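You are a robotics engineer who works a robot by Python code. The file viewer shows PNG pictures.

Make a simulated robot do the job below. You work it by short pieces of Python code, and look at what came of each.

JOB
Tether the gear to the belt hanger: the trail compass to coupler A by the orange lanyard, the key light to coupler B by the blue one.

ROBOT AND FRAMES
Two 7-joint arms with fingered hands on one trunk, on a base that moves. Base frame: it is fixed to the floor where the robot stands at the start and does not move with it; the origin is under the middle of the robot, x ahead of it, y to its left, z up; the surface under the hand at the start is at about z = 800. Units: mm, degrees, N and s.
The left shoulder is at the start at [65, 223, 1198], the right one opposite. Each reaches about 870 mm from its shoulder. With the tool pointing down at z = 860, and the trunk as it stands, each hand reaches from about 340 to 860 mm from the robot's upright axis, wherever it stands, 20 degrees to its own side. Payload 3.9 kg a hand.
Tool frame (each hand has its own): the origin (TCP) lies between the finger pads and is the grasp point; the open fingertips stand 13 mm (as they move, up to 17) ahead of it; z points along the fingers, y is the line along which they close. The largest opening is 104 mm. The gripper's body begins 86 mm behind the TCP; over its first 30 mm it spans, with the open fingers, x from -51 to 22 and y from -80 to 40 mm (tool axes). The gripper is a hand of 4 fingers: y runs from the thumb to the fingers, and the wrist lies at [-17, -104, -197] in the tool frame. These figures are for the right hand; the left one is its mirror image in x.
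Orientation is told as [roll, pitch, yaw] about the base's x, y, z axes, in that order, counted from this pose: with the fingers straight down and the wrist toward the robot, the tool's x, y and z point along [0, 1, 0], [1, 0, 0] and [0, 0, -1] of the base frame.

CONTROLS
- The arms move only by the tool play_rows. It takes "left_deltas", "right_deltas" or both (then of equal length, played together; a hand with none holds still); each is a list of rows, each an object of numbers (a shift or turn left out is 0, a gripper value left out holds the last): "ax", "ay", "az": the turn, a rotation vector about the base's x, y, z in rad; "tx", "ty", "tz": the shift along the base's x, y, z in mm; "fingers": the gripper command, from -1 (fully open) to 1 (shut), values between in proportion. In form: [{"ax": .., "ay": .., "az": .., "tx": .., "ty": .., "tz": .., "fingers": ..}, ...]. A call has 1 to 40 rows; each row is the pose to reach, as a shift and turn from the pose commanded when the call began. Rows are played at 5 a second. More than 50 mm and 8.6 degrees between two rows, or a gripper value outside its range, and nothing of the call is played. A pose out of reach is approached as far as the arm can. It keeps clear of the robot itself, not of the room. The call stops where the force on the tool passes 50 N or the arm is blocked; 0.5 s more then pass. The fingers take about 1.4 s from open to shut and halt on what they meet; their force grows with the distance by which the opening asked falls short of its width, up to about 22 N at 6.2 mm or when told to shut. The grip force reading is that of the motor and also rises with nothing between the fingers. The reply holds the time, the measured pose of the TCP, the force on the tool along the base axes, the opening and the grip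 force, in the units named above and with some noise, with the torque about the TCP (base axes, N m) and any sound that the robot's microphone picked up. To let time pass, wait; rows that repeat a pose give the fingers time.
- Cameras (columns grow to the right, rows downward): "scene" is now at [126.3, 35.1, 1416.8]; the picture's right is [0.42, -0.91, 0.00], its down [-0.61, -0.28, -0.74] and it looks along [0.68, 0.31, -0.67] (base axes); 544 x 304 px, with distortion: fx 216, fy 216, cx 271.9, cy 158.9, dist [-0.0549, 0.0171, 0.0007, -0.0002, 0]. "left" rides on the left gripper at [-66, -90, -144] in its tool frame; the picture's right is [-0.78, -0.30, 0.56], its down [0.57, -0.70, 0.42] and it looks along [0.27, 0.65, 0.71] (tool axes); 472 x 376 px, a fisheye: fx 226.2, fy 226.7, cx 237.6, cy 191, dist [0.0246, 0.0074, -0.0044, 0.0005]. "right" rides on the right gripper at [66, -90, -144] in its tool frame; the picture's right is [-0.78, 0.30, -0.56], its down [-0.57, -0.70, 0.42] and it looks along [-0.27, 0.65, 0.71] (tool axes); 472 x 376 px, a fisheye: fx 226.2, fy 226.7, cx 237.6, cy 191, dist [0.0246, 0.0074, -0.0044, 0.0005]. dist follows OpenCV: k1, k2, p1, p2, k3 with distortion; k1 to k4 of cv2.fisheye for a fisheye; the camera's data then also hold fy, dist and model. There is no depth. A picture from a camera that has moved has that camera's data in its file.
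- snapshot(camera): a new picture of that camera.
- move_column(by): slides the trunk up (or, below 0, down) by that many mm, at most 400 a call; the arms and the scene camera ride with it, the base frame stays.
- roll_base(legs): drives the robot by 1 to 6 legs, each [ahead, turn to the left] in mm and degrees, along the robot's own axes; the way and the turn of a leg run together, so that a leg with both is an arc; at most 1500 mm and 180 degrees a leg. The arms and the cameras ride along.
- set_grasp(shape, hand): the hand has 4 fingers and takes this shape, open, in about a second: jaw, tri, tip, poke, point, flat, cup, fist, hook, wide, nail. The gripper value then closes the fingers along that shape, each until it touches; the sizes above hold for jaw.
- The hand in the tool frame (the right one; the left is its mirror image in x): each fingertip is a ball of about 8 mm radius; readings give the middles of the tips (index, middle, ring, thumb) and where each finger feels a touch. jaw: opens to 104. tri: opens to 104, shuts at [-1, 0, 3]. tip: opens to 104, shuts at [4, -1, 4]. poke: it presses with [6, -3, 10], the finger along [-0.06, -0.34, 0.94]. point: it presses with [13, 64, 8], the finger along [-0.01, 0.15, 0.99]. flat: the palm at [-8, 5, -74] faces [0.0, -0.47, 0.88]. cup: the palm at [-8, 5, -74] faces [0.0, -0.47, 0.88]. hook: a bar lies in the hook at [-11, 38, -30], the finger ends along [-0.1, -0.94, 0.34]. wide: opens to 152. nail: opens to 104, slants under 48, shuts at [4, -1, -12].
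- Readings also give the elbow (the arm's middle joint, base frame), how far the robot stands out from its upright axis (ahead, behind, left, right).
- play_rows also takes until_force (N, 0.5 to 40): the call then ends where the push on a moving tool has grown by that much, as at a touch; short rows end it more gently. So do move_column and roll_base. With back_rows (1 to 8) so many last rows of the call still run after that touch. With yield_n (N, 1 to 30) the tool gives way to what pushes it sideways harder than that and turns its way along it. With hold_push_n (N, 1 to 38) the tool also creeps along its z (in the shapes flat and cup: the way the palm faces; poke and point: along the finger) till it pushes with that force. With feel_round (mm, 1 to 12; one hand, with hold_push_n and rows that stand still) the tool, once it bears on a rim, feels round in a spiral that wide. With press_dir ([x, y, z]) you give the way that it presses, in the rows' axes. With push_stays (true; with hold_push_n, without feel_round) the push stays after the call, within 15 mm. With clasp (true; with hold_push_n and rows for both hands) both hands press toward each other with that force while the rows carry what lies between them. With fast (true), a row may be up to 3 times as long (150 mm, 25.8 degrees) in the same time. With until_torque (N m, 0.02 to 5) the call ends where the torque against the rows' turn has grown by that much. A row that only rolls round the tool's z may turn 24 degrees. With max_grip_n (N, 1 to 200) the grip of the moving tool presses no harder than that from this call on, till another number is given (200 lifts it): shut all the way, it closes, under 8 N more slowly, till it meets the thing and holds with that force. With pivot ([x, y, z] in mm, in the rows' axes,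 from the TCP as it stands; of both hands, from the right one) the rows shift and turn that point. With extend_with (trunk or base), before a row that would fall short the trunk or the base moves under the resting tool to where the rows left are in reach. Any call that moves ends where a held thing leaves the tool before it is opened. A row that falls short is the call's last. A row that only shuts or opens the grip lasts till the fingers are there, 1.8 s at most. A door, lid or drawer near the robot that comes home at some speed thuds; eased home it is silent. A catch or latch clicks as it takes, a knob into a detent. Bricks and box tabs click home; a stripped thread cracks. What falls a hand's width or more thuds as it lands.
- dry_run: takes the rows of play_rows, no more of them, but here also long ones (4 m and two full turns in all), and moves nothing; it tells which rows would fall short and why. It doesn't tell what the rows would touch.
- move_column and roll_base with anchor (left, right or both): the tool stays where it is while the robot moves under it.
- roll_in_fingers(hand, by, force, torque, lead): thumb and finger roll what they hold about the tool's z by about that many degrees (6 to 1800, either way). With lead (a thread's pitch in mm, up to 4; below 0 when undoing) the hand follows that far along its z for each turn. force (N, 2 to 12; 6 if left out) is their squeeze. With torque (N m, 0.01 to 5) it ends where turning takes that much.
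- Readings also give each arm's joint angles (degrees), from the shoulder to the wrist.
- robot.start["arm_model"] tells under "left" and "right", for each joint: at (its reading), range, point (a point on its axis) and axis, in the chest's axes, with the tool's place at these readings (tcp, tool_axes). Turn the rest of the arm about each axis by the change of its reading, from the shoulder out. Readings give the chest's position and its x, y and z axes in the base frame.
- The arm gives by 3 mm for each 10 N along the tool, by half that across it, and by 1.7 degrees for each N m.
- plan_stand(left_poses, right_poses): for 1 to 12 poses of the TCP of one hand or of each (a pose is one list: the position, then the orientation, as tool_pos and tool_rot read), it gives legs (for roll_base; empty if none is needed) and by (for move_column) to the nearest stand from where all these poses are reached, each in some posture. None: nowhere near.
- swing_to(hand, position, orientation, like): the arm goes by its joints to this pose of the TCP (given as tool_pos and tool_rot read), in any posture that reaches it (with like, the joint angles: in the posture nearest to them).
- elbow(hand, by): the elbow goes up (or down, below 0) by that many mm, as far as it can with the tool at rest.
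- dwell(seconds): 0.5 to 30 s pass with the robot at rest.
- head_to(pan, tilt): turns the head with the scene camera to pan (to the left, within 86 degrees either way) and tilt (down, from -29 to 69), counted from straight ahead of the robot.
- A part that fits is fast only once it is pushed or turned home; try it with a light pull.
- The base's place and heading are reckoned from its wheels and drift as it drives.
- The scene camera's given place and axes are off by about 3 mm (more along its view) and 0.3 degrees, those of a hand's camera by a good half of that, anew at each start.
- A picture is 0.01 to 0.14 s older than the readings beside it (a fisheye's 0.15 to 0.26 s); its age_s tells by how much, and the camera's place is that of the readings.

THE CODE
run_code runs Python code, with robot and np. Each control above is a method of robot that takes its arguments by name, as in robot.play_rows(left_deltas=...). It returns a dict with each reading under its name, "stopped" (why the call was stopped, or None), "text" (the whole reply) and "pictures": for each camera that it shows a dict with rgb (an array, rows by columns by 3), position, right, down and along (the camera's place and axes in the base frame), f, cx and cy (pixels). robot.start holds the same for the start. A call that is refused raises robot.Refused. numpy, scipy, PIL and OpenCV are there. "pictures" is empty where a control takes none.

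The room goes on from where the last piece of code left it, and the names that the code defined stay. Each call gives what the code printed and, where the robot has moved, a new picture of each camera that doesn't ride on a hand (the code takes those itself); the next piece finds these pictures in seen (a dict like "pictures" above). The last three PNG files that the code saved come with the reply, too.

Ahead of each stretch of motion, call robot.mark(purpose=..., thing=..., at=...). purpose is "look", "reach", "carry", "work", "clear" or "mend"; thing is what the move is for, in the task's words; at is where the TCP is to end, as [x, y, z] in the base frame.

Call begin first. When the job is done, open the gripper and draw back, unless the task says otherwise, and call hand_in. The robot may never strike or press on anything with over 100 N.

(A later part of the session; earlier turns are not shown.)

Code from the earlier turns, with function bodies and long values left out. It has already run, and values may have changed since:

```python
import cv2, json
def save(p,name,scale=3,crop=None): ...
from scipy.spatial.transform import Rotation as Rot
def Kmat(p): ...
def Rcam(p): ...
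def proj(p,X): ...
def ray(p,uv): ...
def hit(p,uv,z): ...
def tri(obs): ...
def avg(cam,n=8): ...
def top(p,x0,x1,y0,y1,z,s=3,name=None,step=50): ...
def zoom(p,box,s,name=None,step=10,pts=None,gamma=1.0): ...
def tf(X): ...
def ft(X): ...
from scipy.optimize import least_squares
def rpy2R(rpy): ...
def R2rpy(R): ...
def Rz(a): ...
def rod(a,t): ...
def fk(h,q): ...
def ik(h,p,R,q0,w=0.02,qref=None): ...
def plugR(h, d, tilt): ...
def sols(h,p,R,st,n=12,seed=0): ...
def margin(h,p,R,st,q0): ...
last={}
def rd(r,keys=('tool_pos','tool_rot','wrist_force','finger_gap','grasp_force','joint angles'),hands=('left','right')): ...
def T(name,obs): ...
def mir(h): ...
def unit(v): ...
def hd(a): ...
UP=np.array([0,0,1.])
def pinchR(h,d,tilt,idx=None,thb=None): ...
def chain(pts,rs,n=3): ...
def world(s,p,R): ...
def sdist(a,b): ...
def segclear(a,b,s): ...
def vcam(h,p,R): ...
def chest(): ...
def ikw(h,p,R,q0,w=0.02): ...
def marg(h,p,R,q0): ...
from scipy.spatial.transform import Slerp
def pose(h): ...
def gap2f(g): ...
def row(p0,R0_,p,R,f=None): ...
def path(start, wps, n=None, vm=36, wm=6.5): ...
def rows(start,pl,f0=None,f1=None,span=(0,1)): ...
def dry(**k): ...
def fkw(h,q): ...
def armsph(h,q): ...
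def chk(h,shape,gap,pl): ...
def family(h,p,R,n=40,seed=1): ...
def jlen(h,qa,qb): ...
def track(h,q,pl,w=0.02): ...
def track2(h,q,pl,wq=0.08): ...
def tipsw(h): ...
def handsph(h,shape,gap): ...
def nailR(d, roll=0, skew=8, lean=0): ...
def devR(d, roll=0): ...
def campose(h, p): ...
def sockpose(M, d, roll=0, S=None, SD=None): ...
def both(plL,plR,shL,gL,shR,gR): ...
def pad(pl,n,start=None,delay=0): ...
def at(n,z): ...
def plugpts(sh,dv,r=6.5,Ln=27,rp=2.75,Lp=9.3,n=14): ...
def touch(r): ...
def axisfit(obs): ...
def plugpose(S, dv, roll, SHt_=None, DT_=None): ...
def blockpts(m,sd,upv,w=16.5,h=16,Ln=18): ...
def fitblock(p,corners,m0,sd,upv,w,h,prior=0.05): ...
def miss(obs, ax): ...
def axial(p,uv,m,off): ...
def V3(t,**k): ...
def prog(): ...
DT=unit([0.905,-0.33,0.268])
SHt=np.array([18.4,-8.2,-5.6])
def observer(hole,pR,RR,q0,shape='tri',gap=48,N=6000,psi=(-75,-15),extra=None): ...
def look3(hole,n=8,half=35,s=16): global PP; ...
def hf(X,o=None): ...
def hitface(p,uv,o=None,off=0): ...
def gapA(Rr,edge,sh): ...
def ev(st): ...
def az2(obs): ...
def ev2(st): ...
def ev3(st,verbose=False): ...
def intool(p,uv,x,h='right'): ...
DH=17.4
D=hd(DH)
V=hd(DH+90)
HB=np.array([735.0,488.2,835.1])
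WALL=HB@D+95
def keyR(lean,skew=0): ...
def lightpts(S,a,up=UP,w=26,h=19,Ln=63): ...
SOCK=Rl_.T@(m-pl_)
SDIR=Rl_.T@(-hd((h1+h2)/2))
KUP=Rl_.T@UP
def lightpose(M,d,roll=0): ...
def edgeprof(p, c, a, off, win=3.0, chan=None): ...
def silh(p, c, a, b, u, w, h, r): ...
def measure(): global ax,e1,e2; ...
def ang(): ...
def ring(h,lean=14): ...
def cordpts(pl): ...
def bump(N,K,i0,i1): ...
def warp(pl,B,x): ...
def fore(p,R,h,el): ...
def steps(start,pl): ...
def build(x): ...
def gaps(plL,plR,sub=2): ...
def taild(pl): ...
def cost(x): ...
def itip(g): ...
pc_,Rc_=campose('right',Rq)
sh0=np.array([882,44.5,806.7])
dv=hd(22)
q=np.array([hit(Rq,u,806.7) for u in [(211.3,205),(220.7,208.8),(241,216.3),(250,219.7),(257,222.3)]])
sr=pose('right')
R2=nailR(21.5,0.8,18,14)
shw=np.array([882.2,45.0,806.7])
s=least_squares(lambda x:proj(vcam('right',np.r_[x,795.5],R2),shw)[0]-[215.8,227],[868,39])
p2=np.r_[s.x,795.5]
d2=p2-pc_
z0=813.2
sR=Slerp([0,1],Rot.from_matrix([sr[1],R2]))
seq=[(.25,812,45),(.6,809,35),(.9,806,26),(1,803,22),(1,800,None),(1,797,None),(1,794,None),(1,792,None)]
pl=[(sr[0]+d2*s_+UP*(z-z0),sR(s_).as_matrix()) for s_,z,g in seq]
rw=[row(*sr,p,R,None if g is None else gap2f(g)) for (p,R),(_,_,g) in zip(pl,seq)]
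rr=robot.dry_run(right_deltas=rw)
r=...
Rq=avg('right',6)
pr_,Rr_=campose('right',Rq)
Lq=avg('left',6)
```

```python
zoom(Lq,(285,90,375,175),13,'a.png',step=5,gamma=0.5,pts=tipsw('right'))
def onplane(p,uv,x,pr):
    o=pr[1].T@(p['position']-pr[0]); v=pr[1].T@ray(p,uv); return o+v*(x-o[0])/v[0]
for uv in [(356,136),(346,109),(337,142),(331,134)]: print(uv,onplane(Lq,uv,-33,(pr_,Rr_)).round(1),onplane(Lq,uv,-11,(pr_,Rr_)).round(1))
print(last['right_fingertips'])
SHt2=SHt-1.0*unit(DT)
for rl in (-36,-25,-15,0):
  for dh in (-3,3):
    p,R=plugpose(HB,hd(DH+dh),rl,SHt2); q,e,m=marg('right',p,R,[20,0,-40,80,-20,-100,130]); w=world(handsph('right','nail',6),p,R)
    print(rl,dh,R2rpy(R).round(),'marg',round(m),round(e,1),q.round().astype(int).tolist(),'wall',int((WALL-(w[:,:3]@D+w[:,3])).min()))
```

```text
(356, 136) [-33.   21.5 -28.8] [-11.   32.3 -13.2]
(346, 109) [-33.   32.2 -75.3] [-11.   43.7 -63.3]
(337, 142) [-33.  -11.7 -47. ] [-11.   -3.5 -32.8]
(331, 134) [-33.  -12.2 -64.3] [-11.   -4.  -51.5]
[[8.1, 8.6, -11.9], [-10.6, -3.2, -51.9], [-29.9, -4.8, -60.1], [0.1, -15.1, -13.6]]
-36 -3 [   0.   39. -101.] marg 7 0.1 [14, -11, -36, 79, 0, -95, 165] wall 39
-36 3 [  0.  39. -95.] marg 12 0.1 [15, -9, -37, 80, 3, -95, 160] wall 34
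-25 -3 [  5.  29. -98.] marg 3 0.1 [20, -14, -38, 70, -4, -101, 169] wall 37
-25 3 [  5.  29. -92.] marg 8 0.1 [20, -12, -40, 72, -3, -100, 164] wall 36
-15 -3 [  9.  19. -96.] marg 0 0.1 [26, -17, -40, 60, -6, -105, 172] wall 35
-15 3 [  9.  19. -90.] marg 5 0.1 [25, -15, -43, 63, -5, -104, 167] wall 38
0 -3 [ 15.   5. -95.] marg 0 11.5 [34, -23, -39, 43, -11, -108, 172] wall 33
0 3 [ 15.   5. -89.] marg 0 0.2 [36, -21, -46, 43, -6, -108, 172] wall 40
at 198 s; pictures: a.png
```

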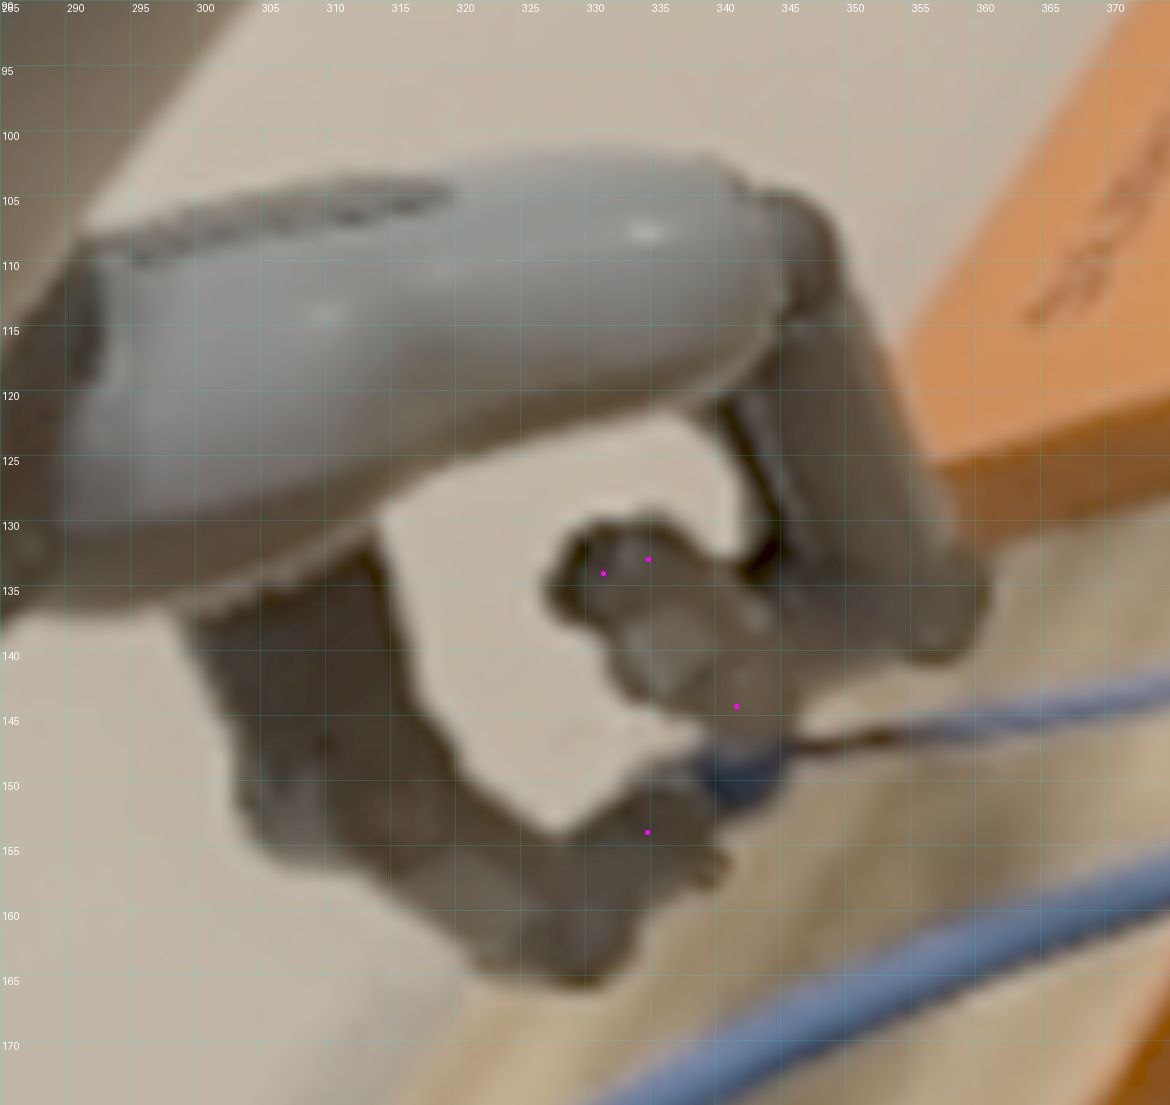

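```python
from scipy.optimize import minimize
def rodsim(a,da,b,db,x0=None,L=400,Lg=50,n=26,floor=801.8):
    l=L/n; 
    if x0 is None:
        s=np.linspace(0,1,n+1)[:,None]; c=[a,a+200*da,b+200*db,b]; x0=(1-s)**3*c[0]+3*(1-s)**2*s*c[1]+3*(1-s)*s**2*c[2]+s**3*c[3]
    EI=Lg**3; ks=400.; kg=8.
    def f(v):
        X=np.vstack([a-l*da,a,v.reshape(-1,3),b,b-l*db]); G=np.zeros_like(X)
        d2=X[:-2]-2*X[1:-1]+X[2:]; w=np.ones(len(d2))[:,None]; w[0]=w[-1]=2; E=EI/(2*l**3)*(w*d2**2).sum(); g=EI/l**3*w*d2; G[:-2]+=g; G[1:-1]-=2*g; G[2:]+=g
        e=np.diff(X[1:-1],axis=0); ln=np.linalg.norm(e,axis=1); E+=ks/2*((ln-l)**2).sum(); g=(ks*(ln-l)/ln)[:,None]*e; G[2:-1]+=g; G[1:-2]-=g
        E+=l*X[2:-2,2].sum(); G[2:-2,2]+=l; pen=np.maximum(floor-X[2:-2,2],0); E+=kg/2*(pen**2).sum()*l; G[2:-2,2]-=kg*pen*l
        return E,G[2:-2].ravel()
    s=minimize(f,x0[1:-1].ravel(),jac=True,method='L-BFGS-B',options=dict(maxiter=1500,ftol=1e-13,gtol=1e-4)); return np.vstack([a,s.x.reshape(-1,3),b])
# the key light as it now sits in the left hand
pl_,Rl_=campose('left',Lq); zoom(Lq,(215,170,325,265),11,'b.png',step=5,gamma=0.6,pts=np.r_[lightpts(pl_+Rl_@SOCK,-Rl_@SDIR,Rl_@KUP,w=25,h=19),plugpts(pl_+Rl_@SOCK,-Rl_@SDIR)])
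def ends(L_,R_): 
    return L_[0]+L_[1]@(SOCK+27*unit(SDIR)),L_[1]@unit(SDIR),R_[0]+R_[1]@(SHt2-27*unit(DT)),-R_[1]@unit(DT)
pts=[]
for Lg in (40,60,80):
    X=rodsim(*ends((pl_,Rl_),(pr_,Rr_)),Lg=Lg); pts.append(X); print(Lg,X[::3].round().astype(int).tolist())
zoom(Lq,(280,110,472,230),7,'a.png',step=20,gamma=0.7,pts=np.vstack(pts))
```

```text
40 [[646, 123, 912], [638, 94, 879], [635, 78, 836], [642, 46, 805], [666, 8, 802], [705, -15, 802], [751, -17, 802], [794, -1, 803], [832, 21, 818]]
60 [[646, 123, 912], [636, 85, 890], [629, 58, 853], [636, 28, 820], [663, -3, 803], [705, -20, 802], [751, -18, 802], [793, -1, 808], [831, 21, 822]]
80 [[646, 123, 912], [636, 82, 897], [629, 48, 867], [636, 16, 834], [663, -10, 810], [705, -22, 801], [750, -17, 803], [791, 0, 812], [830, 21, 823]]
at 198 s; pictures: b.png, a.png
```

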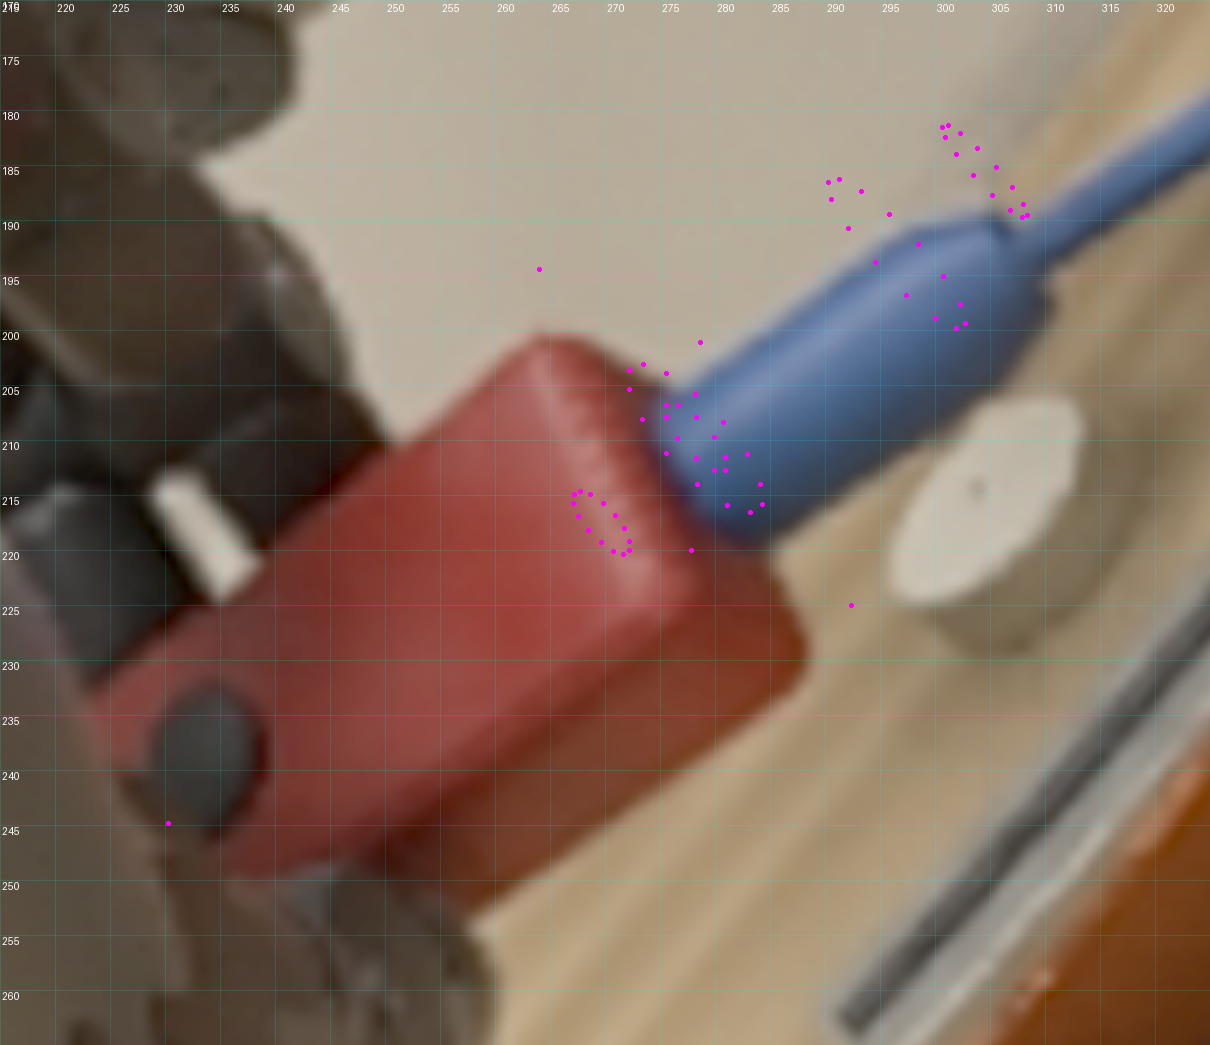

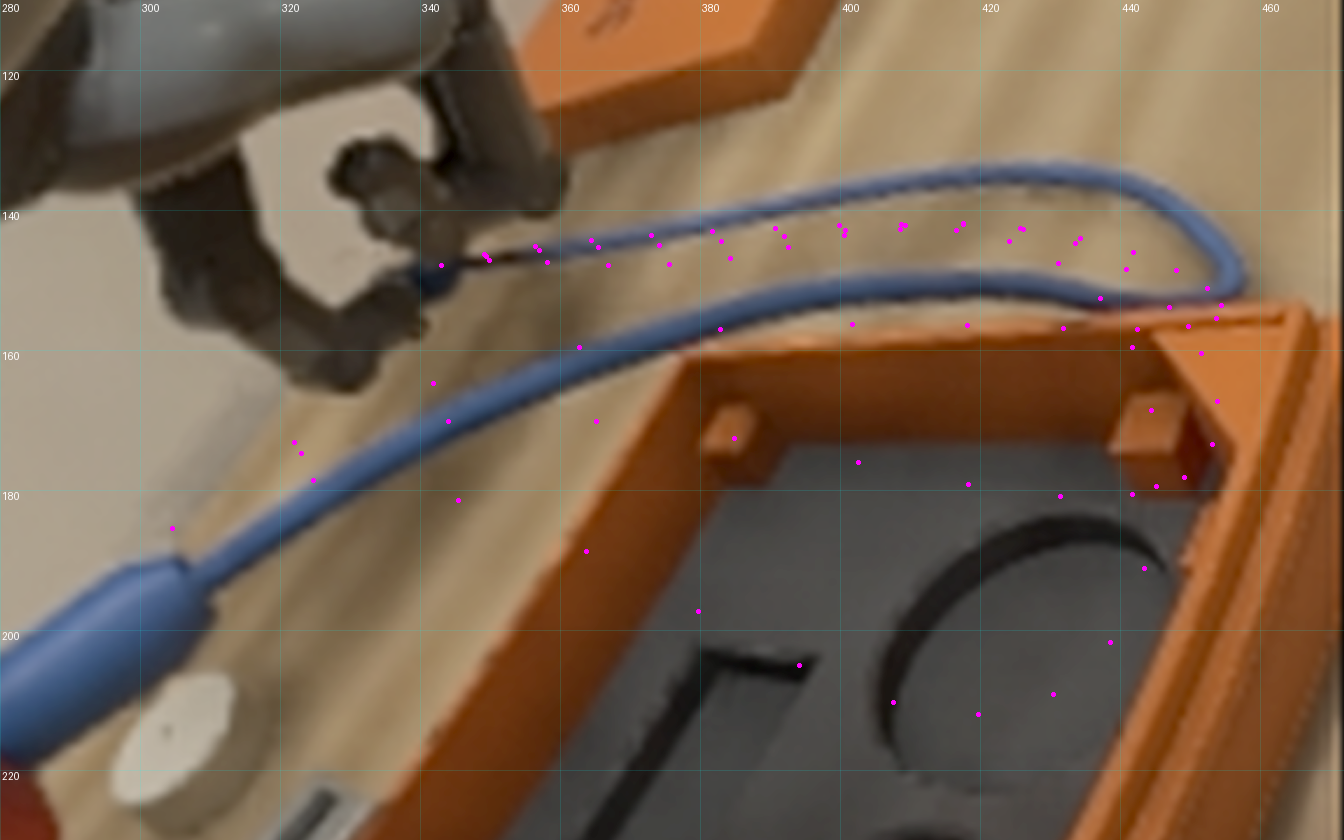

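```python
def f(x):
    R=rod(unit(KUP),np.radians(x[0])); sd=R@unit(SDIR); b=np.cross(KUP,sd); S_=SOCK+x[1]*sd+x[2]*b
    return np.r_[proj(Lq,pl_+Rl_@S_)[0]-[278.6,212.6],proj(Lq,pl_+Rl_@(S_+27*sd))[0]-[307,193.6]]
s=least_squares(f,[0,0,0]); print(s.x,s.fun.round(1)); R=rod(unit(KUP),np.radians(s.x[0])); SDIR=R@unit(SDIR); SOCK=SOCK+s.x[1]*SDIR+s.x[2]*np.cross(KUP,SDIR); print(SOCK,SDIR.round(3).tolist())
sA=handsph('left','tri',20); sA=np.r_[sA,[np.r_[SOCK+k*(-unit(SDIR)),14] for k in (8,32,56)],[np.r_[SOCK+14*unit(SDIR),7]]]
BH_=DH-0.5; PB=plugpose(HB,hd(BH_),-36,SHt2); PB0=(PB[0]-22*D,PB[1]); qB=marg('right',*PB0,[14,-11,-36,79,0,-95,165])[0]
sBn=handsph('right','nail',6); obs=np.r_[world(sBn,*PB0),world(sBn,*PB),armsph('right',qB)]
out=[]
for cx in (500,530,560):
  for cy in (570,600,630):
    for d in (45,60,75,90,105):
      for z in (865,):
        M_=np.array([cx,cy,z])-32*hd(d); L_=lightpose(M_,d); w=world(sA,*L_); cam=vcam('left',*L_); uv=proj(cam,HB)[0]
        v=cam['position']-HB; az=np.degrees(np.arctan2(v@V,-v@D)); el=np.degrees(np.arcsin(v[2]/np.linalg.norm(v)))
        cl=segclear(HB-6*D,cam['position'],world(sBn,*PB0)); own=segclear(HB,cam['position']+unit(HB-cam['position'])*40,w)
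        q,e,m=marg('left',*L_,[20,40,-70,100,20,-60,20])
        if own>8 and cl>5 and 25<uv[1]<350 and np.hypot(uv[0]-238,uv[1]-191)<200: print(cx,cy,d,'uv',uv.round(),'az el dist',int(az),int(el),int(np.linalg.norm(v)),'clear',int(cl),int(own),'gap',int(sdist(w,obs)),'marg',int(m),round(e,1))
```

```text
[-9.8 -0.9 -2.1] [-0.4  0.1  0.4 -0.2]
[-35.6  -2.5  -1.7] [-0.967, -0.15, -0.205]
500 630 45 uv [200. 116.] az el dist 36 23 416 clear 6 15 gap 173 marg 25 0.0
500 630 60 uv [225.  86.] az el dist 31 24 400 clear 5 32 gap 168 marg 18 0.0
530 600 45 uv [202. 131.] az el dist 33 25 382 clear 6 10 gap 132 marg 20 0.0
530 630 45 uv [208. 115.] az el dist 37 24 390 clear 7 20 gap 152 marg 25 0.1
530 630 60 uv [234.  86.] az el dist 33 25 373 clear 6 32 gap 148 marg 18 0.0
560 600 45 uv [211. 130.] az el dist 34 27 356 clear 6 14 gap 111 marg 20 0.0
560 630 45 uv [218. 113.] az el dist 39 26 365 clear 9 25 gap 134 marg 24 0.0
560 630 60 uv [244.  87.] az el dist 34 27 348 clear 6 32 gap 130 marg 19 0.0
at 198 s; pictures: none, as the robot has not moved
```

```python
sl=pose('left'); sr=pose('right'); dF=55; CF=np.array([540,610,809.5])
HL=lightpose(CF+np.array([10,8,75])-32*hd(dF),dF); print(HL[0],R2rpy(HL[1]),PB0[0],R2rpy(PB0[1]))
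sLp=Slerp([0,1],Rot.from_matrix([sl[1],HL[1]]))
def Rp(h,rl): return plugpose(HB,hd(h),rl,SHt2)[1]
wL=[(np.array([635,235,975.]),sLp(0.1).as_matrix()),(np.array([590,400,985.]),sLp(0.45).as_matrix()),(np.array([560,570,945.]),sLp(0.85).as_matrix()),HL]
wR=[(np.array([845,50,905.]),Rp(27,-6)),(np.array([800,180,945.]),Rp(34,-20)),(np.array([735,380,920.]),Rp(28,-33)),(PB0[0]+np.array([-2,-10,35]),Rp(19,-36)),PB0]
N=26; plL=path(sl,wL,n=N-2); plL=pad(plL,N,sl,1); plR=path(sr,wR,n=N)
both(plL,plR,'tri',20,'nail',6); chk('left','tri',20,plL); chk('right','nail',6,plR)
from matplotlib.path import Path as MP
```

```text
[549.5 622.2 890.2] [ 12.    0.1 -26.4] [696.4 481.7 825.6] [  0.2  38.8 -98.2]
hand gap [63, 71, 81, 93, 107, 118, 126, 131, 155, 164, 167, 168, 167, 166, 166, 165, 164, 163, 162, 154, 144, 135, 130, 128, 126, 124]
[  57.5   94.5 -115.9  125.1  -34.2  -15.5   88.8    0.   238.9  766.3 1334.9] 
 [  12.3   -7.4  -41.2   84.6    2.8  -96.2  166.3    0.   487.1  149.6 1026.8]
left lowest [897, 905, 920, 940, 953, 957, 959, 962, 964, 965, 966, 967, 968, 967, 965, 962, 957, 951, 944, 937, 929, 915, 897, 883, 877, 877] 
  wall gap [235, 235, 236, 237, 238, 237, 236, 234, 232, 229, 227, 224, 220, 216, 212, 208, 203, 199, 194, 190, 187, 184, 182, 180, 179, 179]
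right lowest [826, 846, 873, 895, 908, 919, 929, 937, 942, 944, 944, 943, 940, 938, 934, 930, 925, 920, 915, 907, 895, 881, 865, 846, 829, 820] 
  wall gap [37, 41, 46, 52, 57, 59, 59, 58, 56, 55, 54, 52, 51, 50, 48, 47, 47, 46, 47, 51, 56, 60, 63, 62, 61, 59]
Traceback (most recent call last):
  File "code126", line 9, in <module>
    from matplotlib.path import Path as MP
ModuleNotFoundError: No module named 'matplotlib'
at 198 s; pictures: none, as the robot has not moved
```

```python
def inpoly(P_,poly,m=8):
    c=np.array(poly,np.float32); return np.array([cv2.pointPolygonTest(c,(float(p[0]),float(p[1])),True)>-m for p in P_])
OB=[('case',[(580,168),(698,200),(738,35),(625,2)],842),('ferro',[(728,210),(750,215),(768,135),(745,130)],815),('disc',[(800,140),(840,140),(840,182),(800,182)],815),
    ('tray',[(790,425),(838,330),(692,262),(655,345),(668,370)],815),('spool',[(558,292),(604,292),(604,340),(558,340)],822),('tin',[(622,419),(662,419),(662,459),(622,459)],817),('whistle',[(438,375),(438,350),(487,332),(465,372)],815)]
def cordcheck(plL,plR,X=None,verbose=True):
    for i,(a,b) in enumerate(zip(plL,plR)):
        e=ends(a,b)
        if X is not None: s=np.linspace(0,1,len(X))[:,None]; X=X+(1-s)*(e[0]-X[0])+s*(e[2]-X[-1])
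        X=rodsim(*e,x0=X,L=420,Lg=75); cl={}
        for nm,poly,h in OB:
            k=inpoly(X,poly)
            if k.any(): cl[nm]=int(X[k,2].min()-h)
        if verbose: print(i,'span',int(np.linalg.norm(e[0]-e[2])),'low',X[X[:,2].argmin()].round().astype(int).tolist(),cl)
    return X
X=cordcheck(plL,plR); print(X[::2].round().astype(int).tolist())
kw=dict(left_deltas=rows(sl,plL),right_deltas=rows(sr,plR)); dry(**kw)
FL=lightpose(CF-32*hd(dF),dF); Xf=cordcheck([FL],[PB],X); print(Xf[::2].round().astype(int).tolist())
```

```text
0 span 243 low [697, -27, 801] {'case': -27}
1 span 239 low [682, -15, 801] {'case': -32}
2 span 238 low [685, 8, 801] {'case': -40}
3 span 243 low [691, 41, 802] {'case': -40}
4 span 248 low [687, 54, 813] {'case': -28}
5 span 249 low [682, 68, 821] {'case': -20}
6 span 247 low [677, 86, 827] {'case': -14}
7 span 244 low [657, 116, 832] {'case': -10}
8 span 241 low [651, 140, 835] {'case': -7, 'disc': 137}
9 span 239 low [644, 164, 837] {'case': -5, 'ferro': 91, 'disc': 140}
10 span 239 low [636, 188, 837] {'case': -4, 'ferro': 91, 'spool': 148}
11 span 238 low [628, 212, 837] {'case': 5, 'ferro': 104, 'spool': 127}
12 span 236 low [620, 236, 836] {'ferro': 102, 'spool': 84}
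13 span 234 low [612, 261, 834] {'spool': 42}
14 span 232 low [604, 285, 830] {'tray': 70, 'spool': 8}
15 span 229 low [597, 309, 826] {'tray': 53, 'spool': 4}
16 span 227 low [590, 333, 821] {'tray': 48, 'spool': -1}
17 span 224 low [583, 356, 815] {'tray': 43}
18 span 221 low [577, 378, 808] {'tray': 37}
19 span 214 low [565, 397, 802] {'tray': 70}
20 span 206 low [560, 400, 801] {}
21 span 198 low [542, 404, 801] {'tin': 49}
22 span 195 low [529, 406, 801] {'tin': 26}
23 span 197 low [521, 408, 801] {'tin': 14}
24 span 201 low [517, 409, 801] {'tin': 2}
25 span 203 low [516, 409, 801] {'tin': -2}
[[516, 570, 884], [497, 545, 877], [480, 523, 861], [467, 501, 841], [462, 475, 823], [469, 447, 809], [488, 424, 803], [516, 409, 801], [548, 407, 802], [579, 415, 804], [607, 429, 810], [633, 445, 820], [659, 461, 830], [688, 474, 835]]
left hand would fall short: row 14, 15, 16, 17, 18, 19, 20, 21, 22, 23, 24 (row 14: the arm would meet the robot's body; short by 24.0 mm and 2.0 degrees; another posture of the arm reaches the last pose; with extend_with the robot looks for a place from which the rows are in reach)
right hand would fall short: row 22, 23, 24 (row 22: the arm would meet the other arm; short by 14.0 mm and 1.0 degrees; another posture of the arm reaches the last pose; with extend_with the robot looks for a place from which the rows are in reach)
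left fingertips at the last pose, as now bent (base frame): [[562.0, 608.0, 884.0], [570.0, 625.0, 888.0], [552.0, 638.0, 959.0], [531.0, 634.0, 887.0]]
right fingertips at the last pose, as now bent (base frame): [[703.0, 466.0, 830.0], [682.0, 453.0, 869.0], [663.0, 453.0, 877.0], [697.0, 484.0, 847.0]]
0 span 220 low [560, 395, 802] {'tin': -10}
[[506, 562, 810], [488, 535, 807], [474, 506, 804], [467, 475, 802], [471, 444, 802], [487, 416, 802], [513, 399, 802], [545, 394, 802], [576, 400, 802], [605, 413, 804], [631, 432, 810], [655, 450, 819], [680, 468, 830], [709, 480, 835]]
at 198 s; pictures: scene
```

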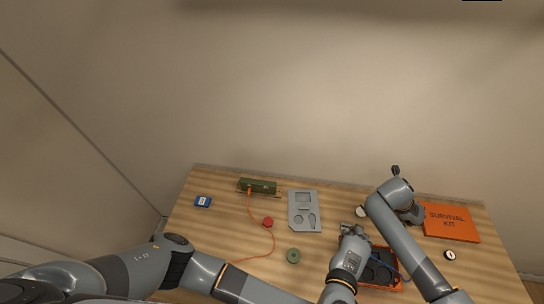

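```python
for C,d,rl in (((690,665),35,0),((680,660),40,0),((675,655),45,0),((675,655),45,15),((675,655),55,10),((665,655),50,0),((680,660),30,15)):
    M_=np.array([*C,875.])-32*hd(d); L_=lightpose(M_,d,rl); w=world(sA,*L_); cam=vcam('left',*L_); uv=proj(cam,HB)[0]
    v=cam['position']-HB; az=np.degrees(np.arctan2(v@V,-v@D)); el=np.degrees(np.arcsin(v[2]/np.linalg.norm(v)))
    cl=segclear(HB-6*D,cam['position'],world(sBn,*PB0)); own=segclear(HB,cam['position']+unit(HB-cam['position'])*40,w)
    q,e,m=marg('left',*L_,[40,50,-70,100,60,-60,0])
    print(C,d,rl,'uv',uv.round(),'az el dist',int(az),int(el),int(np.linalg.norm(v)),'clear',int(cl),int(own),'gap',int(sdist(w,obs)),'wall',int((WALL-(w[:,:3]@D+w[:,3])).min()),'marg',int(m),round(e,1))
dF=42; CF=np.array([682,660,809.5]); HL=lightpose(CF+np.array([-5,-2,66])-32*hd(dF),dF,8)
wL=[lightpose(np.array([640,230,985.]),88,25),lightpose(np.array([635,400,1005.]),85,12),lightpose(np.array([640,580,975.]),62,8),HL]
wR=[(np.array([850,42,900.]),Rp(27,-6)),(np.array([815,130,960.]),Rp(36,-18)),(np.array([745,350,945.]),Rp(32,-33)),(PB0[0]+np.array([-1,-8,40]),Rp(20,-36)),PB0]
N=28; plL=pad(path(sl,wL,n=N-4),N,sl,0); plR=path(sr,wR,n=N)
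both(plL,plR,'tri',20,'nail',6); chk('left','tri',20,plL); chk('right','nail',6,plR)
X=cordcheck(plL,plR); print(X[::2].round().astype(int).tolist())
kw=dict(left_deltas=rows(sl,plL),right_deltas=rows(sr,plR)); dry(**kw)
FL=lightpose(CF-32*hd(dF),dF); Xf=cordcheck([FL],[PB],X); print(Xf[::2].round().astype(int).tolist())
```

```text
(690, 665) 35 0 uv [274.  95.] az el dist 63 34 304 clear 18 32 gap 124 wall 33 marg 37 0.0
(680, 660) 40 0 uv [277.  94.] az el dist 59 35 301 clear 17 32 gap 119 wall 43 marg 33 0.0
(675, 655) 45 0 uv [283.  93.] az el dist 55 35 295 clear 16 32 gap 114 wall 49 marg 30 0.0
(675, 655) 45 15 uv [304. 116.] az el dist 56 28 309 clear 15 32 gap 133 wall 55 marg 33 0.0
(675, 655) 55 10 uv [317. 100.] az el dist 52 32 290 clear 14 32 gap 124 wall 54 marg 35 0.0
(665, 655) 50 0 uv [287.  89.] az el dist 52 35 295 clear 14 32 gap 115 wall 58 marg 28 0.0
(680, 660) 30 15 uv [282. 128.] az el dist 64 26 328 clear 18 33 gap 138 wall 48 marg 43 0.0
hand gap [65, 77, 96, 99, 105, 118, 133, 150, 182, 188, 192, 196, 201, 208, 214, 220, 225, 226, 223, 216, 201, 185, 167, 152, 141, 136, 135, 132]
[   6.4   60.2  -30.3  110.4   71.6  -37.8  -39.6    0.   221.9  719.8 1148. ] 
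 [  13.    -6.1  -42.3   85.     4.5  -96.2  167.6    0.   492.8  145.8 1026.7]
left lowest [905, 920, 941, 958, 969, 975, 981, 985, 989, 992, 994, 995, 994, 992, 988, 983, 978, 971, 963, 947, 924, 897, 877, 867, 867, 867, 867, 867] 
  wall gap [235, 235, 235, 233, 229, 221, 212, 203, 193, 184, 174, 164, 154, 142, 129, 116, 104, 93, 84, 75, 66, 58, 52, 50, 50, 50, 50, 50]
right lowest [825, 843, 868, 890, 907, 925, 942, 954, 960, 959, 958, 957, 956, 954, 952, 949, 946, 943, 940, 934, 925, 913, 898, 882, 865, 846, 829, 820] 
  wall gap [36, 39, 44, 50, 55, 57, 58, 58, 58, 57, 56, 54, 52, 51, 49, 47, 46, 45, 45, 47, 50, 54, 57, 60, 60, 60, 60, 59]
0 span 248 low [695, -20, 801] {'case': -31}
1 span 251 low [694, -3, 801] {'case': -38}
2 span 256 low [700, 28, 801] {'case': -40}
3 span 261 low [706, 50, 809] {'case': -33}
4 span 264 low [706, 60, 824] {'case': -17}
5 span 264 low [705, 74, 837] {'case': -4}
6 span 260 low [692, 104, 847] {'case': 5}
7 span 256 low [689, 126, 855] {'case': 12}
8 span 254 low [685, 150, 859] {'case': 17}
9 span 255 low [679, 175, 861] {'case': 18, 'disc': 155}
10 span 255 low [674, 201, 861] {'case': 19, 'ferro': 106, 'disc': 155}
11 span 254 low [668, 226, 861] {'case': 24, 'ferro': 105}
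12 span 255 low [662, 253, 860] {'case': 40, 'ferro': 104}
13 span 256 low [656, 280, 859] {'ferro': 115, 'tin': 180}
14 span 257 low [650, 307, 857] {'tin': 143}
15 span 257 low [645, 333, 855] {'tray': 61, 'tin': 97}
16 span 256 low [640, 358, 851] {'tray': 37, 'tin': 55}
17 span 252 low [635, 380, 846] {'tray': 45, 'tin': 40}
18 span 245 low [630, 399, 839] {'tray': 50, 'tin': 22}
19 span 236 low [618, 432, 826] {'tray': 54, 'tin': 9}
20 span 223 low [613, 448, 807] {'tray': 72, 'tin': -8}
21 span 211 low [588, 453, 801] {}
22 span 195 low [557, 475, 801] {'tin': 77}
23 span 179 low [538, 485, 801] {'tin': 32}
24 span 165 low [528, 478, 801] {'tin': 30}
25 span 159 low [519, 485, 801] {'tin': 15}
26 span 158 low [520, 473, 801] {'tin': 3}
27 span 160 low [518, 474, 801] {'tin': -1}
[[633, 619, 876], [608, 601, 868], [583, 588, 852], [558, 575, 835], [536, 559, 819], [518, 535, 808], [511, 505, 802], [518, 474, 801], [540, 452, 802], [569, 441, 804], [601, 442, 811], [630, 451, 820], [658, 462, 830], [688, 474, 835]]
left hand would fall short: row 4, 5, 6, 7, 8, 9, 10, 11, 12, 13, 14, 15, 16, 17, 18, 19, 20 (row 4: the arm would meet the robot's body; short by 18.0 mm and 3.0 degrees; another posture of the arm reaches the last pose; with extend_with the robot looks for a place from which the rows are in reach)
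left fingertips at the last pose, as now bent (base frame): [[686.0, 646.0, 877.0], [698.0, 661.0, 881.0], [677.0, 685.0, 948.0], [662.0, 678.0, 875.0]]
right fingertips at the last pose, as now bent (base frame): [[703.0, 466.0, 830.0], [682.0, 453.0, 869.0], [663.0, 453.0, 877.0], [697.0, 484.0, 847.0]]
0 span 159 low [548, 447, 802] {'tin': -6}
[[638, 621, 810], [612, 601, 807], [585, 585, 804], [558, 567, 802], [536, 544, 802], [521, 516, 802], [521, 484, 802], [535, 457, 802], [562, 440, 802], [593, 436, 804], [624, 442, 810], [652, 455, 820], [680, 468, 830], [709, 480, 835]]
at 198 s; pictures: scene
```

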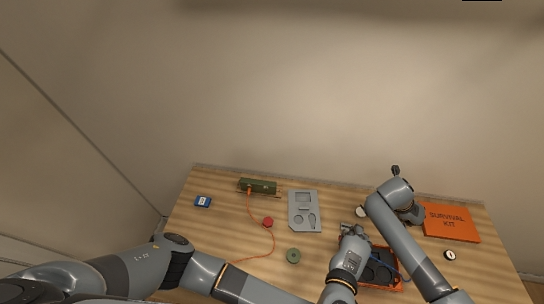

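```python
wL=[lightpose(np.array([665,235,965.]),72,20),lightpose(np.array([690,370,1000.]),58,2),lightpose(np.array([665,560,985.]),45,0),HL]
wR=[(np.array([852,36,910.]),Rp(27,-8)),(np.array([828,105,975.]),Rp(36,-20)),(np.array([755,325,965.]),Rp(32,-33)),(PB0[0]+np.array([-1,-8,45]),Rp(20,-36)),PB0]
N=28; plL=pad(path(sl,wL,n=N-5),N,sl,1); plR=path(sr,wR,n=N)
both(plL,plR,'tri',20,'nail',6); chk('left','tri',20,plL); chk('right','nail',6,plR)
X=cordcheck(plL,plR); print(X[::2].round().astype(int).tolist())
kw=dict(left_deltas=rows(sl,plL),right_deltas=rows(sr,plR)); dry(**kw)
```

```text
hand gap [64, 74, 91, 113, 137, 157, 168, 174, 176, 175, 176, 180, 185, 191, 197, 202, 206, 207, 203, 195, 185, 174, 162, 149, 140, 135, 135, 132]
[  21.    73.4  -52.   111.5   76.4  -22.7  -32.     0.   247.   754.5 1214.8] 
 [  12.9   -6.2  -42.1   84.9    4.3  -96.2  167.4    0.   492.2  146.2 1026.7]
left lowest [897, 903, 914, 930, 944, 955, 966, 976, 984, 991, 993, 992, 991, 989, 987, 984, 981, 977, 968, 951, 926, 897, 877, 867, 867, 867, 867, 867] 
  wall gap [235, 231, 223, 208, 193, 178, 160, 142, 124, 108, 96, 89, 82, 76, 71, 66, 62, 59, 56, 54, 52, 51, 50, 50, 50, 50, 50, 50]
right lowest [825, 844, 870, 894, 915, 937, 958, 972, 974, 973, 973, 971, 970, 969, 967, 965, 962, 960, 955, 946, 935, 920, 904, 887, 869, 847, 829, 820] 
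  wall gap [36, 39, 43, 48, 53, 54, 53, 51, 50, 49, 48, 47, 46, 45, 44, 43, 42, 43, 45, 48, 52, 55, 58, 60, 60, 60, 60, 59]
0 span 244 low [697, -27, 801] {'case': -27}
1 span 241 low [683, -15, 801] {'case': -32}
2 span 240 low [688, 6, 801] {'case': -40}
3 span 244 low [699, 38, 801] {'case': -40}
4 span 250 low [705, 56, 814] {'case': -27}
5 span 252 low [707, 70, 833] {'case': -9}
6 span 248 low [696, 100, 848] {'case': 5}
7 span 242 low [696, 123, 858] {'case': 16}
8 span 239 low [692, 149, 864] {'case': 21, 'tray': 177}
9 span 237 low [687, 177, 866] {'case': 24, 'tray': 179}
10 span 237 low [689, 190, 867] {'case': 25, 'ferro': 105, 'disc': 169, 'tray': 172}
11 span 237 low [683, 218, 867] {'case': 27, 'ferro': 105, 'disc': 168, 'tray': 161}
12 span 239 low [676, 246, 867] {'ferro': 117}
13 span 241 low [669, 275, 866] {'ferro': 116, 'tin': 176}
14 span 244 low [661, 303, 865] {'tray': 67, 'tin': 128}
15 span 245 low [654, 330, 864] {'tray': 49, 'tin': 99}
16 span 246 low [646, 356, 862] {'tray': 49, 'tin': 62}
17 span 244 low [633, 393, 859] {'tray': 52, 'tin': 50}
18 span 237 low [626, 414, 849] {'tray': 64, 'tin': 32}
19 span 226 low [620, 432, 833] {'tray': 65, 'tin': 15}
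20 span 215 low [614, 448, 812] {'tray': 95, 'tin': -2}
21 span 205 low [587, 470, 801] {}
22 span 192 low [559, 476, 801] {'tin': 71}
23 span 177 low [539, 485, 801] {'tin': 35}
24 span 164 low [529, 478, 801] {'tin': 32}
25 span 158 low [520, 484, 801] {'tin': 16}
26 span 158 low [520, 473, 801] {'tin': 4}
27 span 160 low [518, 474, 801] {'tin': -1}
[[633, 619, 876], [608, 601, 868], [583, 588, 852], [558, 575, 835], [536, 559, 819], [518, 535, 808], [511, 505, 802], [518, 474, 801], [540, 452, 802], [569, 441, 804], [601, 442, 811], [630, 451, 820], [658, 462, 830], [688, 474, 835]]
every row is in reach
left fingertips at the last pose, as now bent (base frame): [[686.0, 646.0, 877.0], [698.0, 661.0, 881.0], [677.0, 685.0, 948.0], [662.0, 678.0, 875.0]]
right fingertips at the last pose, as now bent (base frame): [[703.0, 466.0, 830.0], [682.0, 453.0, 869.0], [663.0, 453.0, 877.0], [697.0, 484.0, 847.0]]
at 198 s; pictures: scene
```

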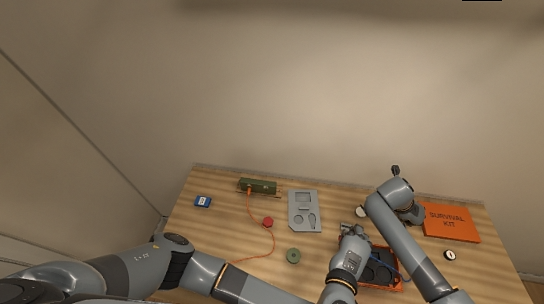

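```python
w1L=lightpose(np.array([680,175,990.]),62,12); w1R=(np.array([850,0,975.]),Rp(32,-16))
pl1L=path(sl,[w1L],n=7); pl1L=pad(pl1L,9,sl,2); pl1R=path(sr,[w1R],n=9)
both(pl1L,pl1R,'tri',20,'nail',6); chk('right','nail',6,pl1R)
X=cordcheck(pl1L,pl1R); print(X[::2].round().astype(int).tolist())
wL=[w1L,lightpose(np.array([690,370,1000.]),56,2),lightpose(np.array([665,560,985.]),45,0),HL]
wR=[w1R,(np.array([815,150,975.]),Rp(36,-24)),(np.array([755,325,965.]),Rp(32,-33)),(PB0[0]+np.array([-1,-8,45]),Rp(20,-36)),PB0]
N=23; pl2L=pad(path(w1L,wL[1:],n=N-5),N,w1L,0); pl2R=path(w1R,wR[1:],n=N)
both(pl2L,pl2R,'tri',20,'nail',6); X2=cordcheck(pl2L,pl2R,X)
dry(left_deltas=rows(sl,pl1L+pl2L),right_deltas=rows(sr,pl1R+pl2R))
```

```text
hand gap [64, 74, 85, 95, 105, 116, 123, 127, 131]
[  32.6    8.6  -80.1  113.6  -11.6  -84.    51.2    0.   420.2  539.2 1058.4] 
 [  -8.1   38.4    5.   122.2   22.3 -109.8  113.2    0.   494.5 -109.2 1074.3]
right lowest [823, 839, 862, 885, 907, 930, 953, 968, 975] 
  wall gap [36, 39, 44, 48, 52, 56, 59, 62, 63]
0 span 245 low [697, -28, 801] {'case': -27}
1 span 241 low [683, -25, 801] {'case': -27}
2 span 237 low [688, -20, 801] {'case': -33}
3 span 235 low [696, -8, 801] {'case': -38}
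4 span 234 low [695, 19, 802] {'case': -40}
5 span 233 low [700, 21, 819] {'case': -22}
6 span 234 low [701, 20, 840] {'case': -2}
7 span 235 low [703, 19, 854] {'case': 11}
8 span 235 low [703, 19, 861] {'case': 18}
[[667, 151, 990], [655, 125, 978], [650, 104, 953], [652, 87, 925], [659, 70, 898], [672, 51, 876], [692, 29, 863], [715, 8, 862], [739, -9, 874], [760, -21, 895], [778, -27, 922], [796, -27, 949], [816, -21, 974], [842, -7, 986]]
hand gap [136, 153, 156, 160, 165, 171, 177, 185, 195, 205, 214, 221, 225, 225, 218, 207, 191, 171, 152, 141, 136, 135, 132]
[  23.    74.4  -54.6  111.6   76.7  -21.3  -31.2    0.   250.3  756.8 1221.1] 
 [  13.1   -5.9  -42.4   85.     4.8  -96.2  167.8    0.   493.6  145.3 1026.7]
0 span 234 low [702, 29, 861] {'case': 19}
1 span 233 low [700, 50, 862] {'case': 20}
2 span 232 low [697, 81, 864] {'case': 21}
3 span 232 low [694, 112, 865] {'case': 22}
4 span 233 low [690, 143, 866] {'case': 24, 'tray': 184}
5 span 235 low [695, 160, 867] {'case': 25, 'tray': 181}
6 span 237 low [690, 190, 868] {'case': 26, 'ferro': 106, 'disc': 166, 'tray': 172}
7 span 241 low [683, 222, 869] {'case': 35, 'ferro': 106, 'disc': 169, 'tray': 161}
8 span 247 low [676, 255, 870] {'ferro': 105, 'tin': 181}
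9 span 254 low [668, 287, 871] {'ferro': 131, 'tin': 155}
10 span 260 low [660, 319, 871] {'tray': 55, 'tin': 102}
11 span 263 low [652, 348, 869] {'tray': 54, 'tin': 76}
12 span 263 low [638, 388, 866] {'tray': 59, 'tin': 56}
13 span 259 low [632, 409, 855] {'tray': 59, 'tin': 39}
14 span 251 low [626, 427, 836] {'tray': 58, 'tin': 19}
15 span 242 low [615, 457, 811] {'tray': 86, 'tin': -6}
16 span 226 low [592, 464, 801] {}
17 span 205 low [563, 471, 801] {'tin': 87}
18 span 181 low [542, 483, 801] {'tin': 38}
19 span 165 low [531, 477, 801] {'tin': 34}
20 span 158 low [520, 484, 801] {'tin': 18}
21 span 158 low [521, 473, 801] {'tin': 4}
22 span 160 low [518, 474, 801] {'tin': -1}
every row is in reach
left fingertips at the last pose, as now bent (base frame): [[686.0, 646.0, 877.0], [698.0, 661.0, 881.0], [677.0, 685.0, 948.0], [662.0, 678.0, 875.0]]
right fingertips at the last pose, as now bent (base frame): [[703.0, 466.0, 830.0], [682.0, 453.0, 869.0], [663.0, 453.0, 877.0], [697.0, 484.0, 847.0]]
at 198 s; pictures: scene
```

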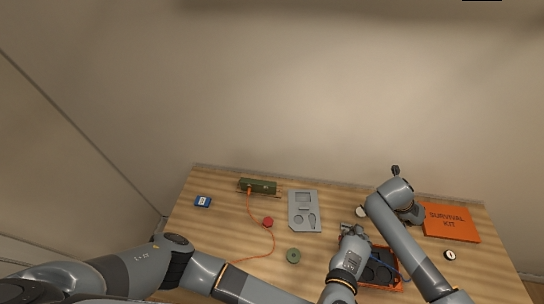

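```python
robot.mark(purpose='carry',thing='blue lanyard with key light, to coupler B',at=PB0[0].round().tolist())
r=robot.play_rows(left_deltas=rows(sl,pl1L),right_deltas=rows(sr,pl1R),max_grip_n=13); rd(r); touch(r)
P19={c:avg(c,4) for c in ['right','left']}
zoom(P19['right'],(0,0,472,376),2.5,'a.png',step=40,gamma=0.7,pts=X); zoom(P19['left'],(0,0,472,376),2.5,'b.png',step=40,gamma=0.7,pts=X)
```

```text
stopped: None t 200.4
  left {'tool_pos': [693.6, 206.1, 994.4], 'tool_rot': [10.0, -11.9, -19.5], 'wrist_force': [-0.3, -0.1, -1.3], 'finger_gap': 20.6, 'grasp_force': 12.9, 'joint angles': [36.8, 10.0, -82.2, 114.2, -9.2, -84.4, 55.2]}
  right {'tool_pos': [851.8, -0.7, 975.1], 'tool_rot': [9.0, 20.1, -78.7], 'wrist_force': [-1.1, 0.1, 0.0], 'finger_gap': 5.9, 'grasp_force': 6.0, 'joint angles': [-7.5, 37.0, 5.5, 121.9, 20.8, -110.6, 111.9]}
  > left joints allow a turn about the tool's z of: [180.0, -40.0]
  > right joints allow a turn about the tool's z of: [50.0, -100.0]
['left_touch: [[-7.7, 11.9, 3.4], [11.0, 12.2, 3.9], -, [1.7, -15.6, 3.4]]', 'right_touch: [[6.9, 4.5, -10.9], -, -, [2.3, -7.3, -10.8]]']
at 200 s; pictures: scene, a.png, b.png
```

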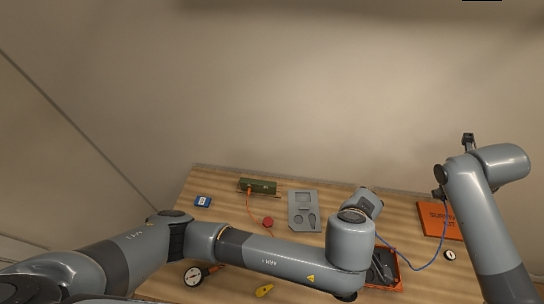

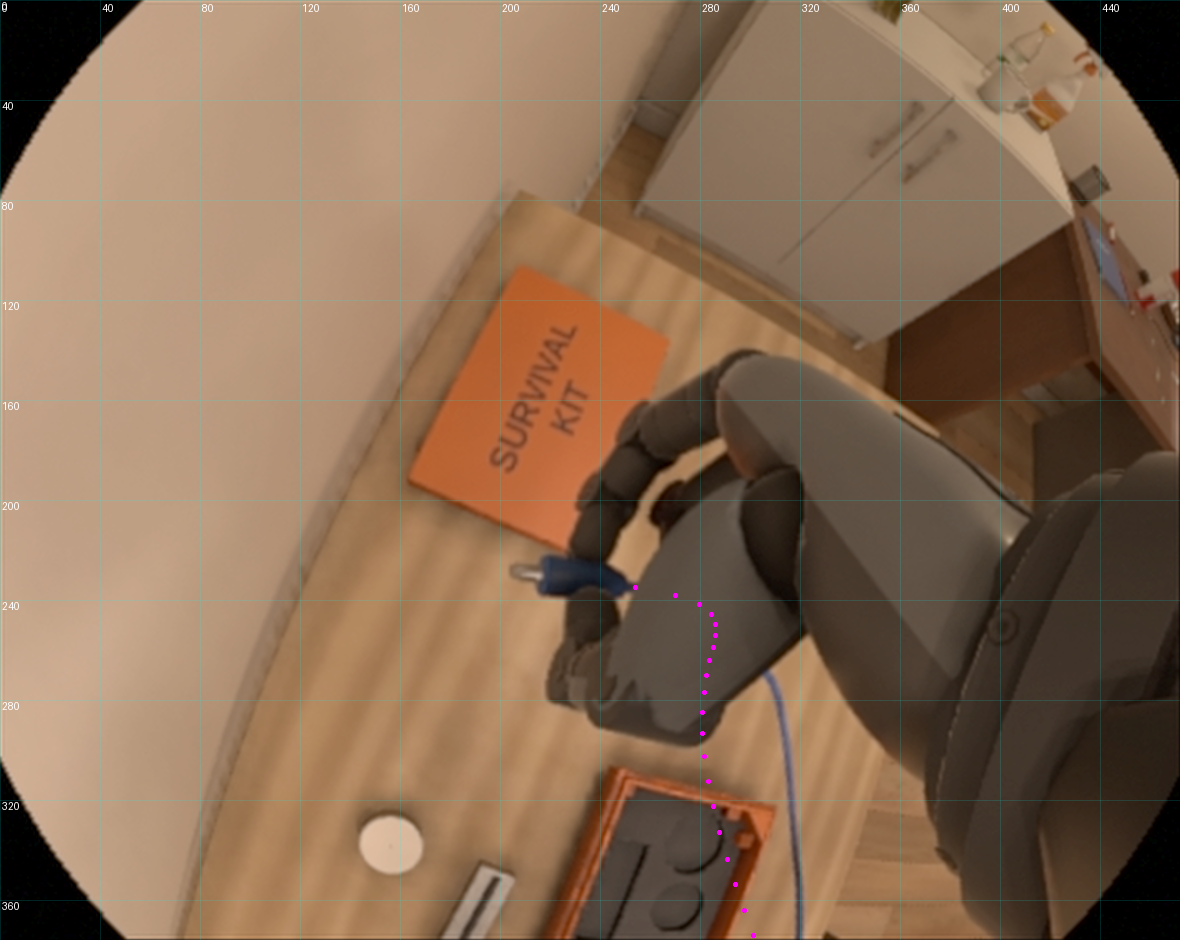

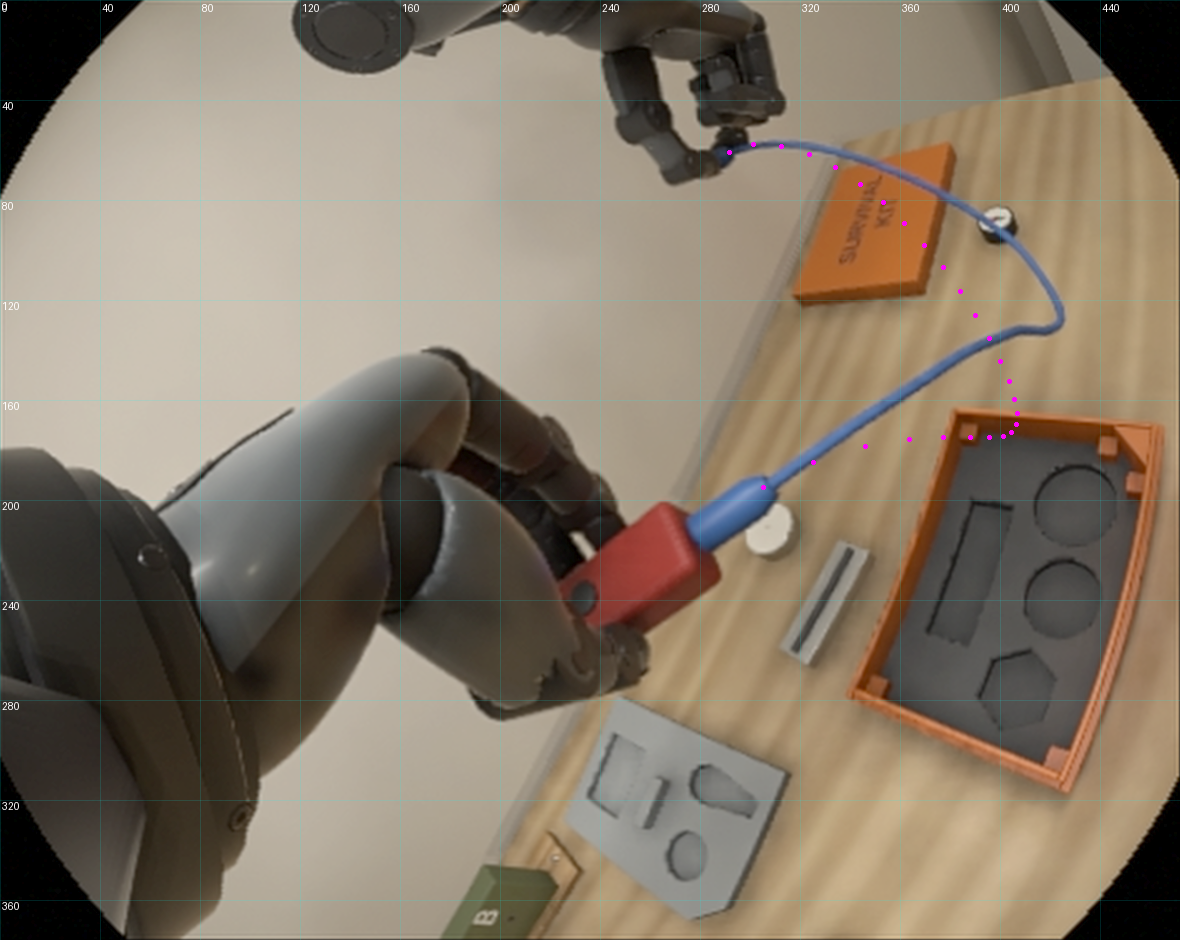

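```python
Sp=avg('scene',4); pl_=campose('left',P19['left']); pr_=campose('right',P19['right'])
ap=T('apex',[(P19['left'],(424,129)),(Sp,(415,268.5))])
Xs=[rodsim(*ends(pl_,pr_),L=410,Lg=g) for g in (100,120,150)]
for g,X_ in zip((100,120,150),Xs): print(g,X_[::3].round().astype(int).tolist())
zoom(P19['left'],(270,40,472,220),6,'a.png',step=20,gamma=0.7,pts=np.vstack(Xs)); zoom(Sp,(350,170,480,304),8,'b.png',step=20,gamma=0.7,pts=np.vstack(Xs)); zoom(P19['right'],(200,200,380,376),6,'c.png',step=20,gamma=0.7,pts=np.vstack(Xs))
```

```text
apex [669.1   7.3 889.7] [[-1.87, -0.25], [0.1, 0.92]]
100 [[667, 149, 990], [648, 109, 976], [640, 73, 948], [646, 36, 919], [669, 1, 902], [705, -27, 904], [745, -39, 925], [782, -36, 954], [819, -21, 979]]
120 [[667, 149, 990], [647, 108, 981], [635, 67, 961], [638, 26, 941], [659, -11, 928], [695, -38, 930], [737, -47, 944], [779, -40, 964], [818, -22, 981]]
150 [[667, 149, 990], [646, 108, 985], [634, 65, 974], [636, 22, 963], [656, -17, 955], [691, -42, 956], [734, -49, 963], [777, -41, 974], [818, -22, 983]]
at 200 s; pictures: a.png, b.png, c.png
```

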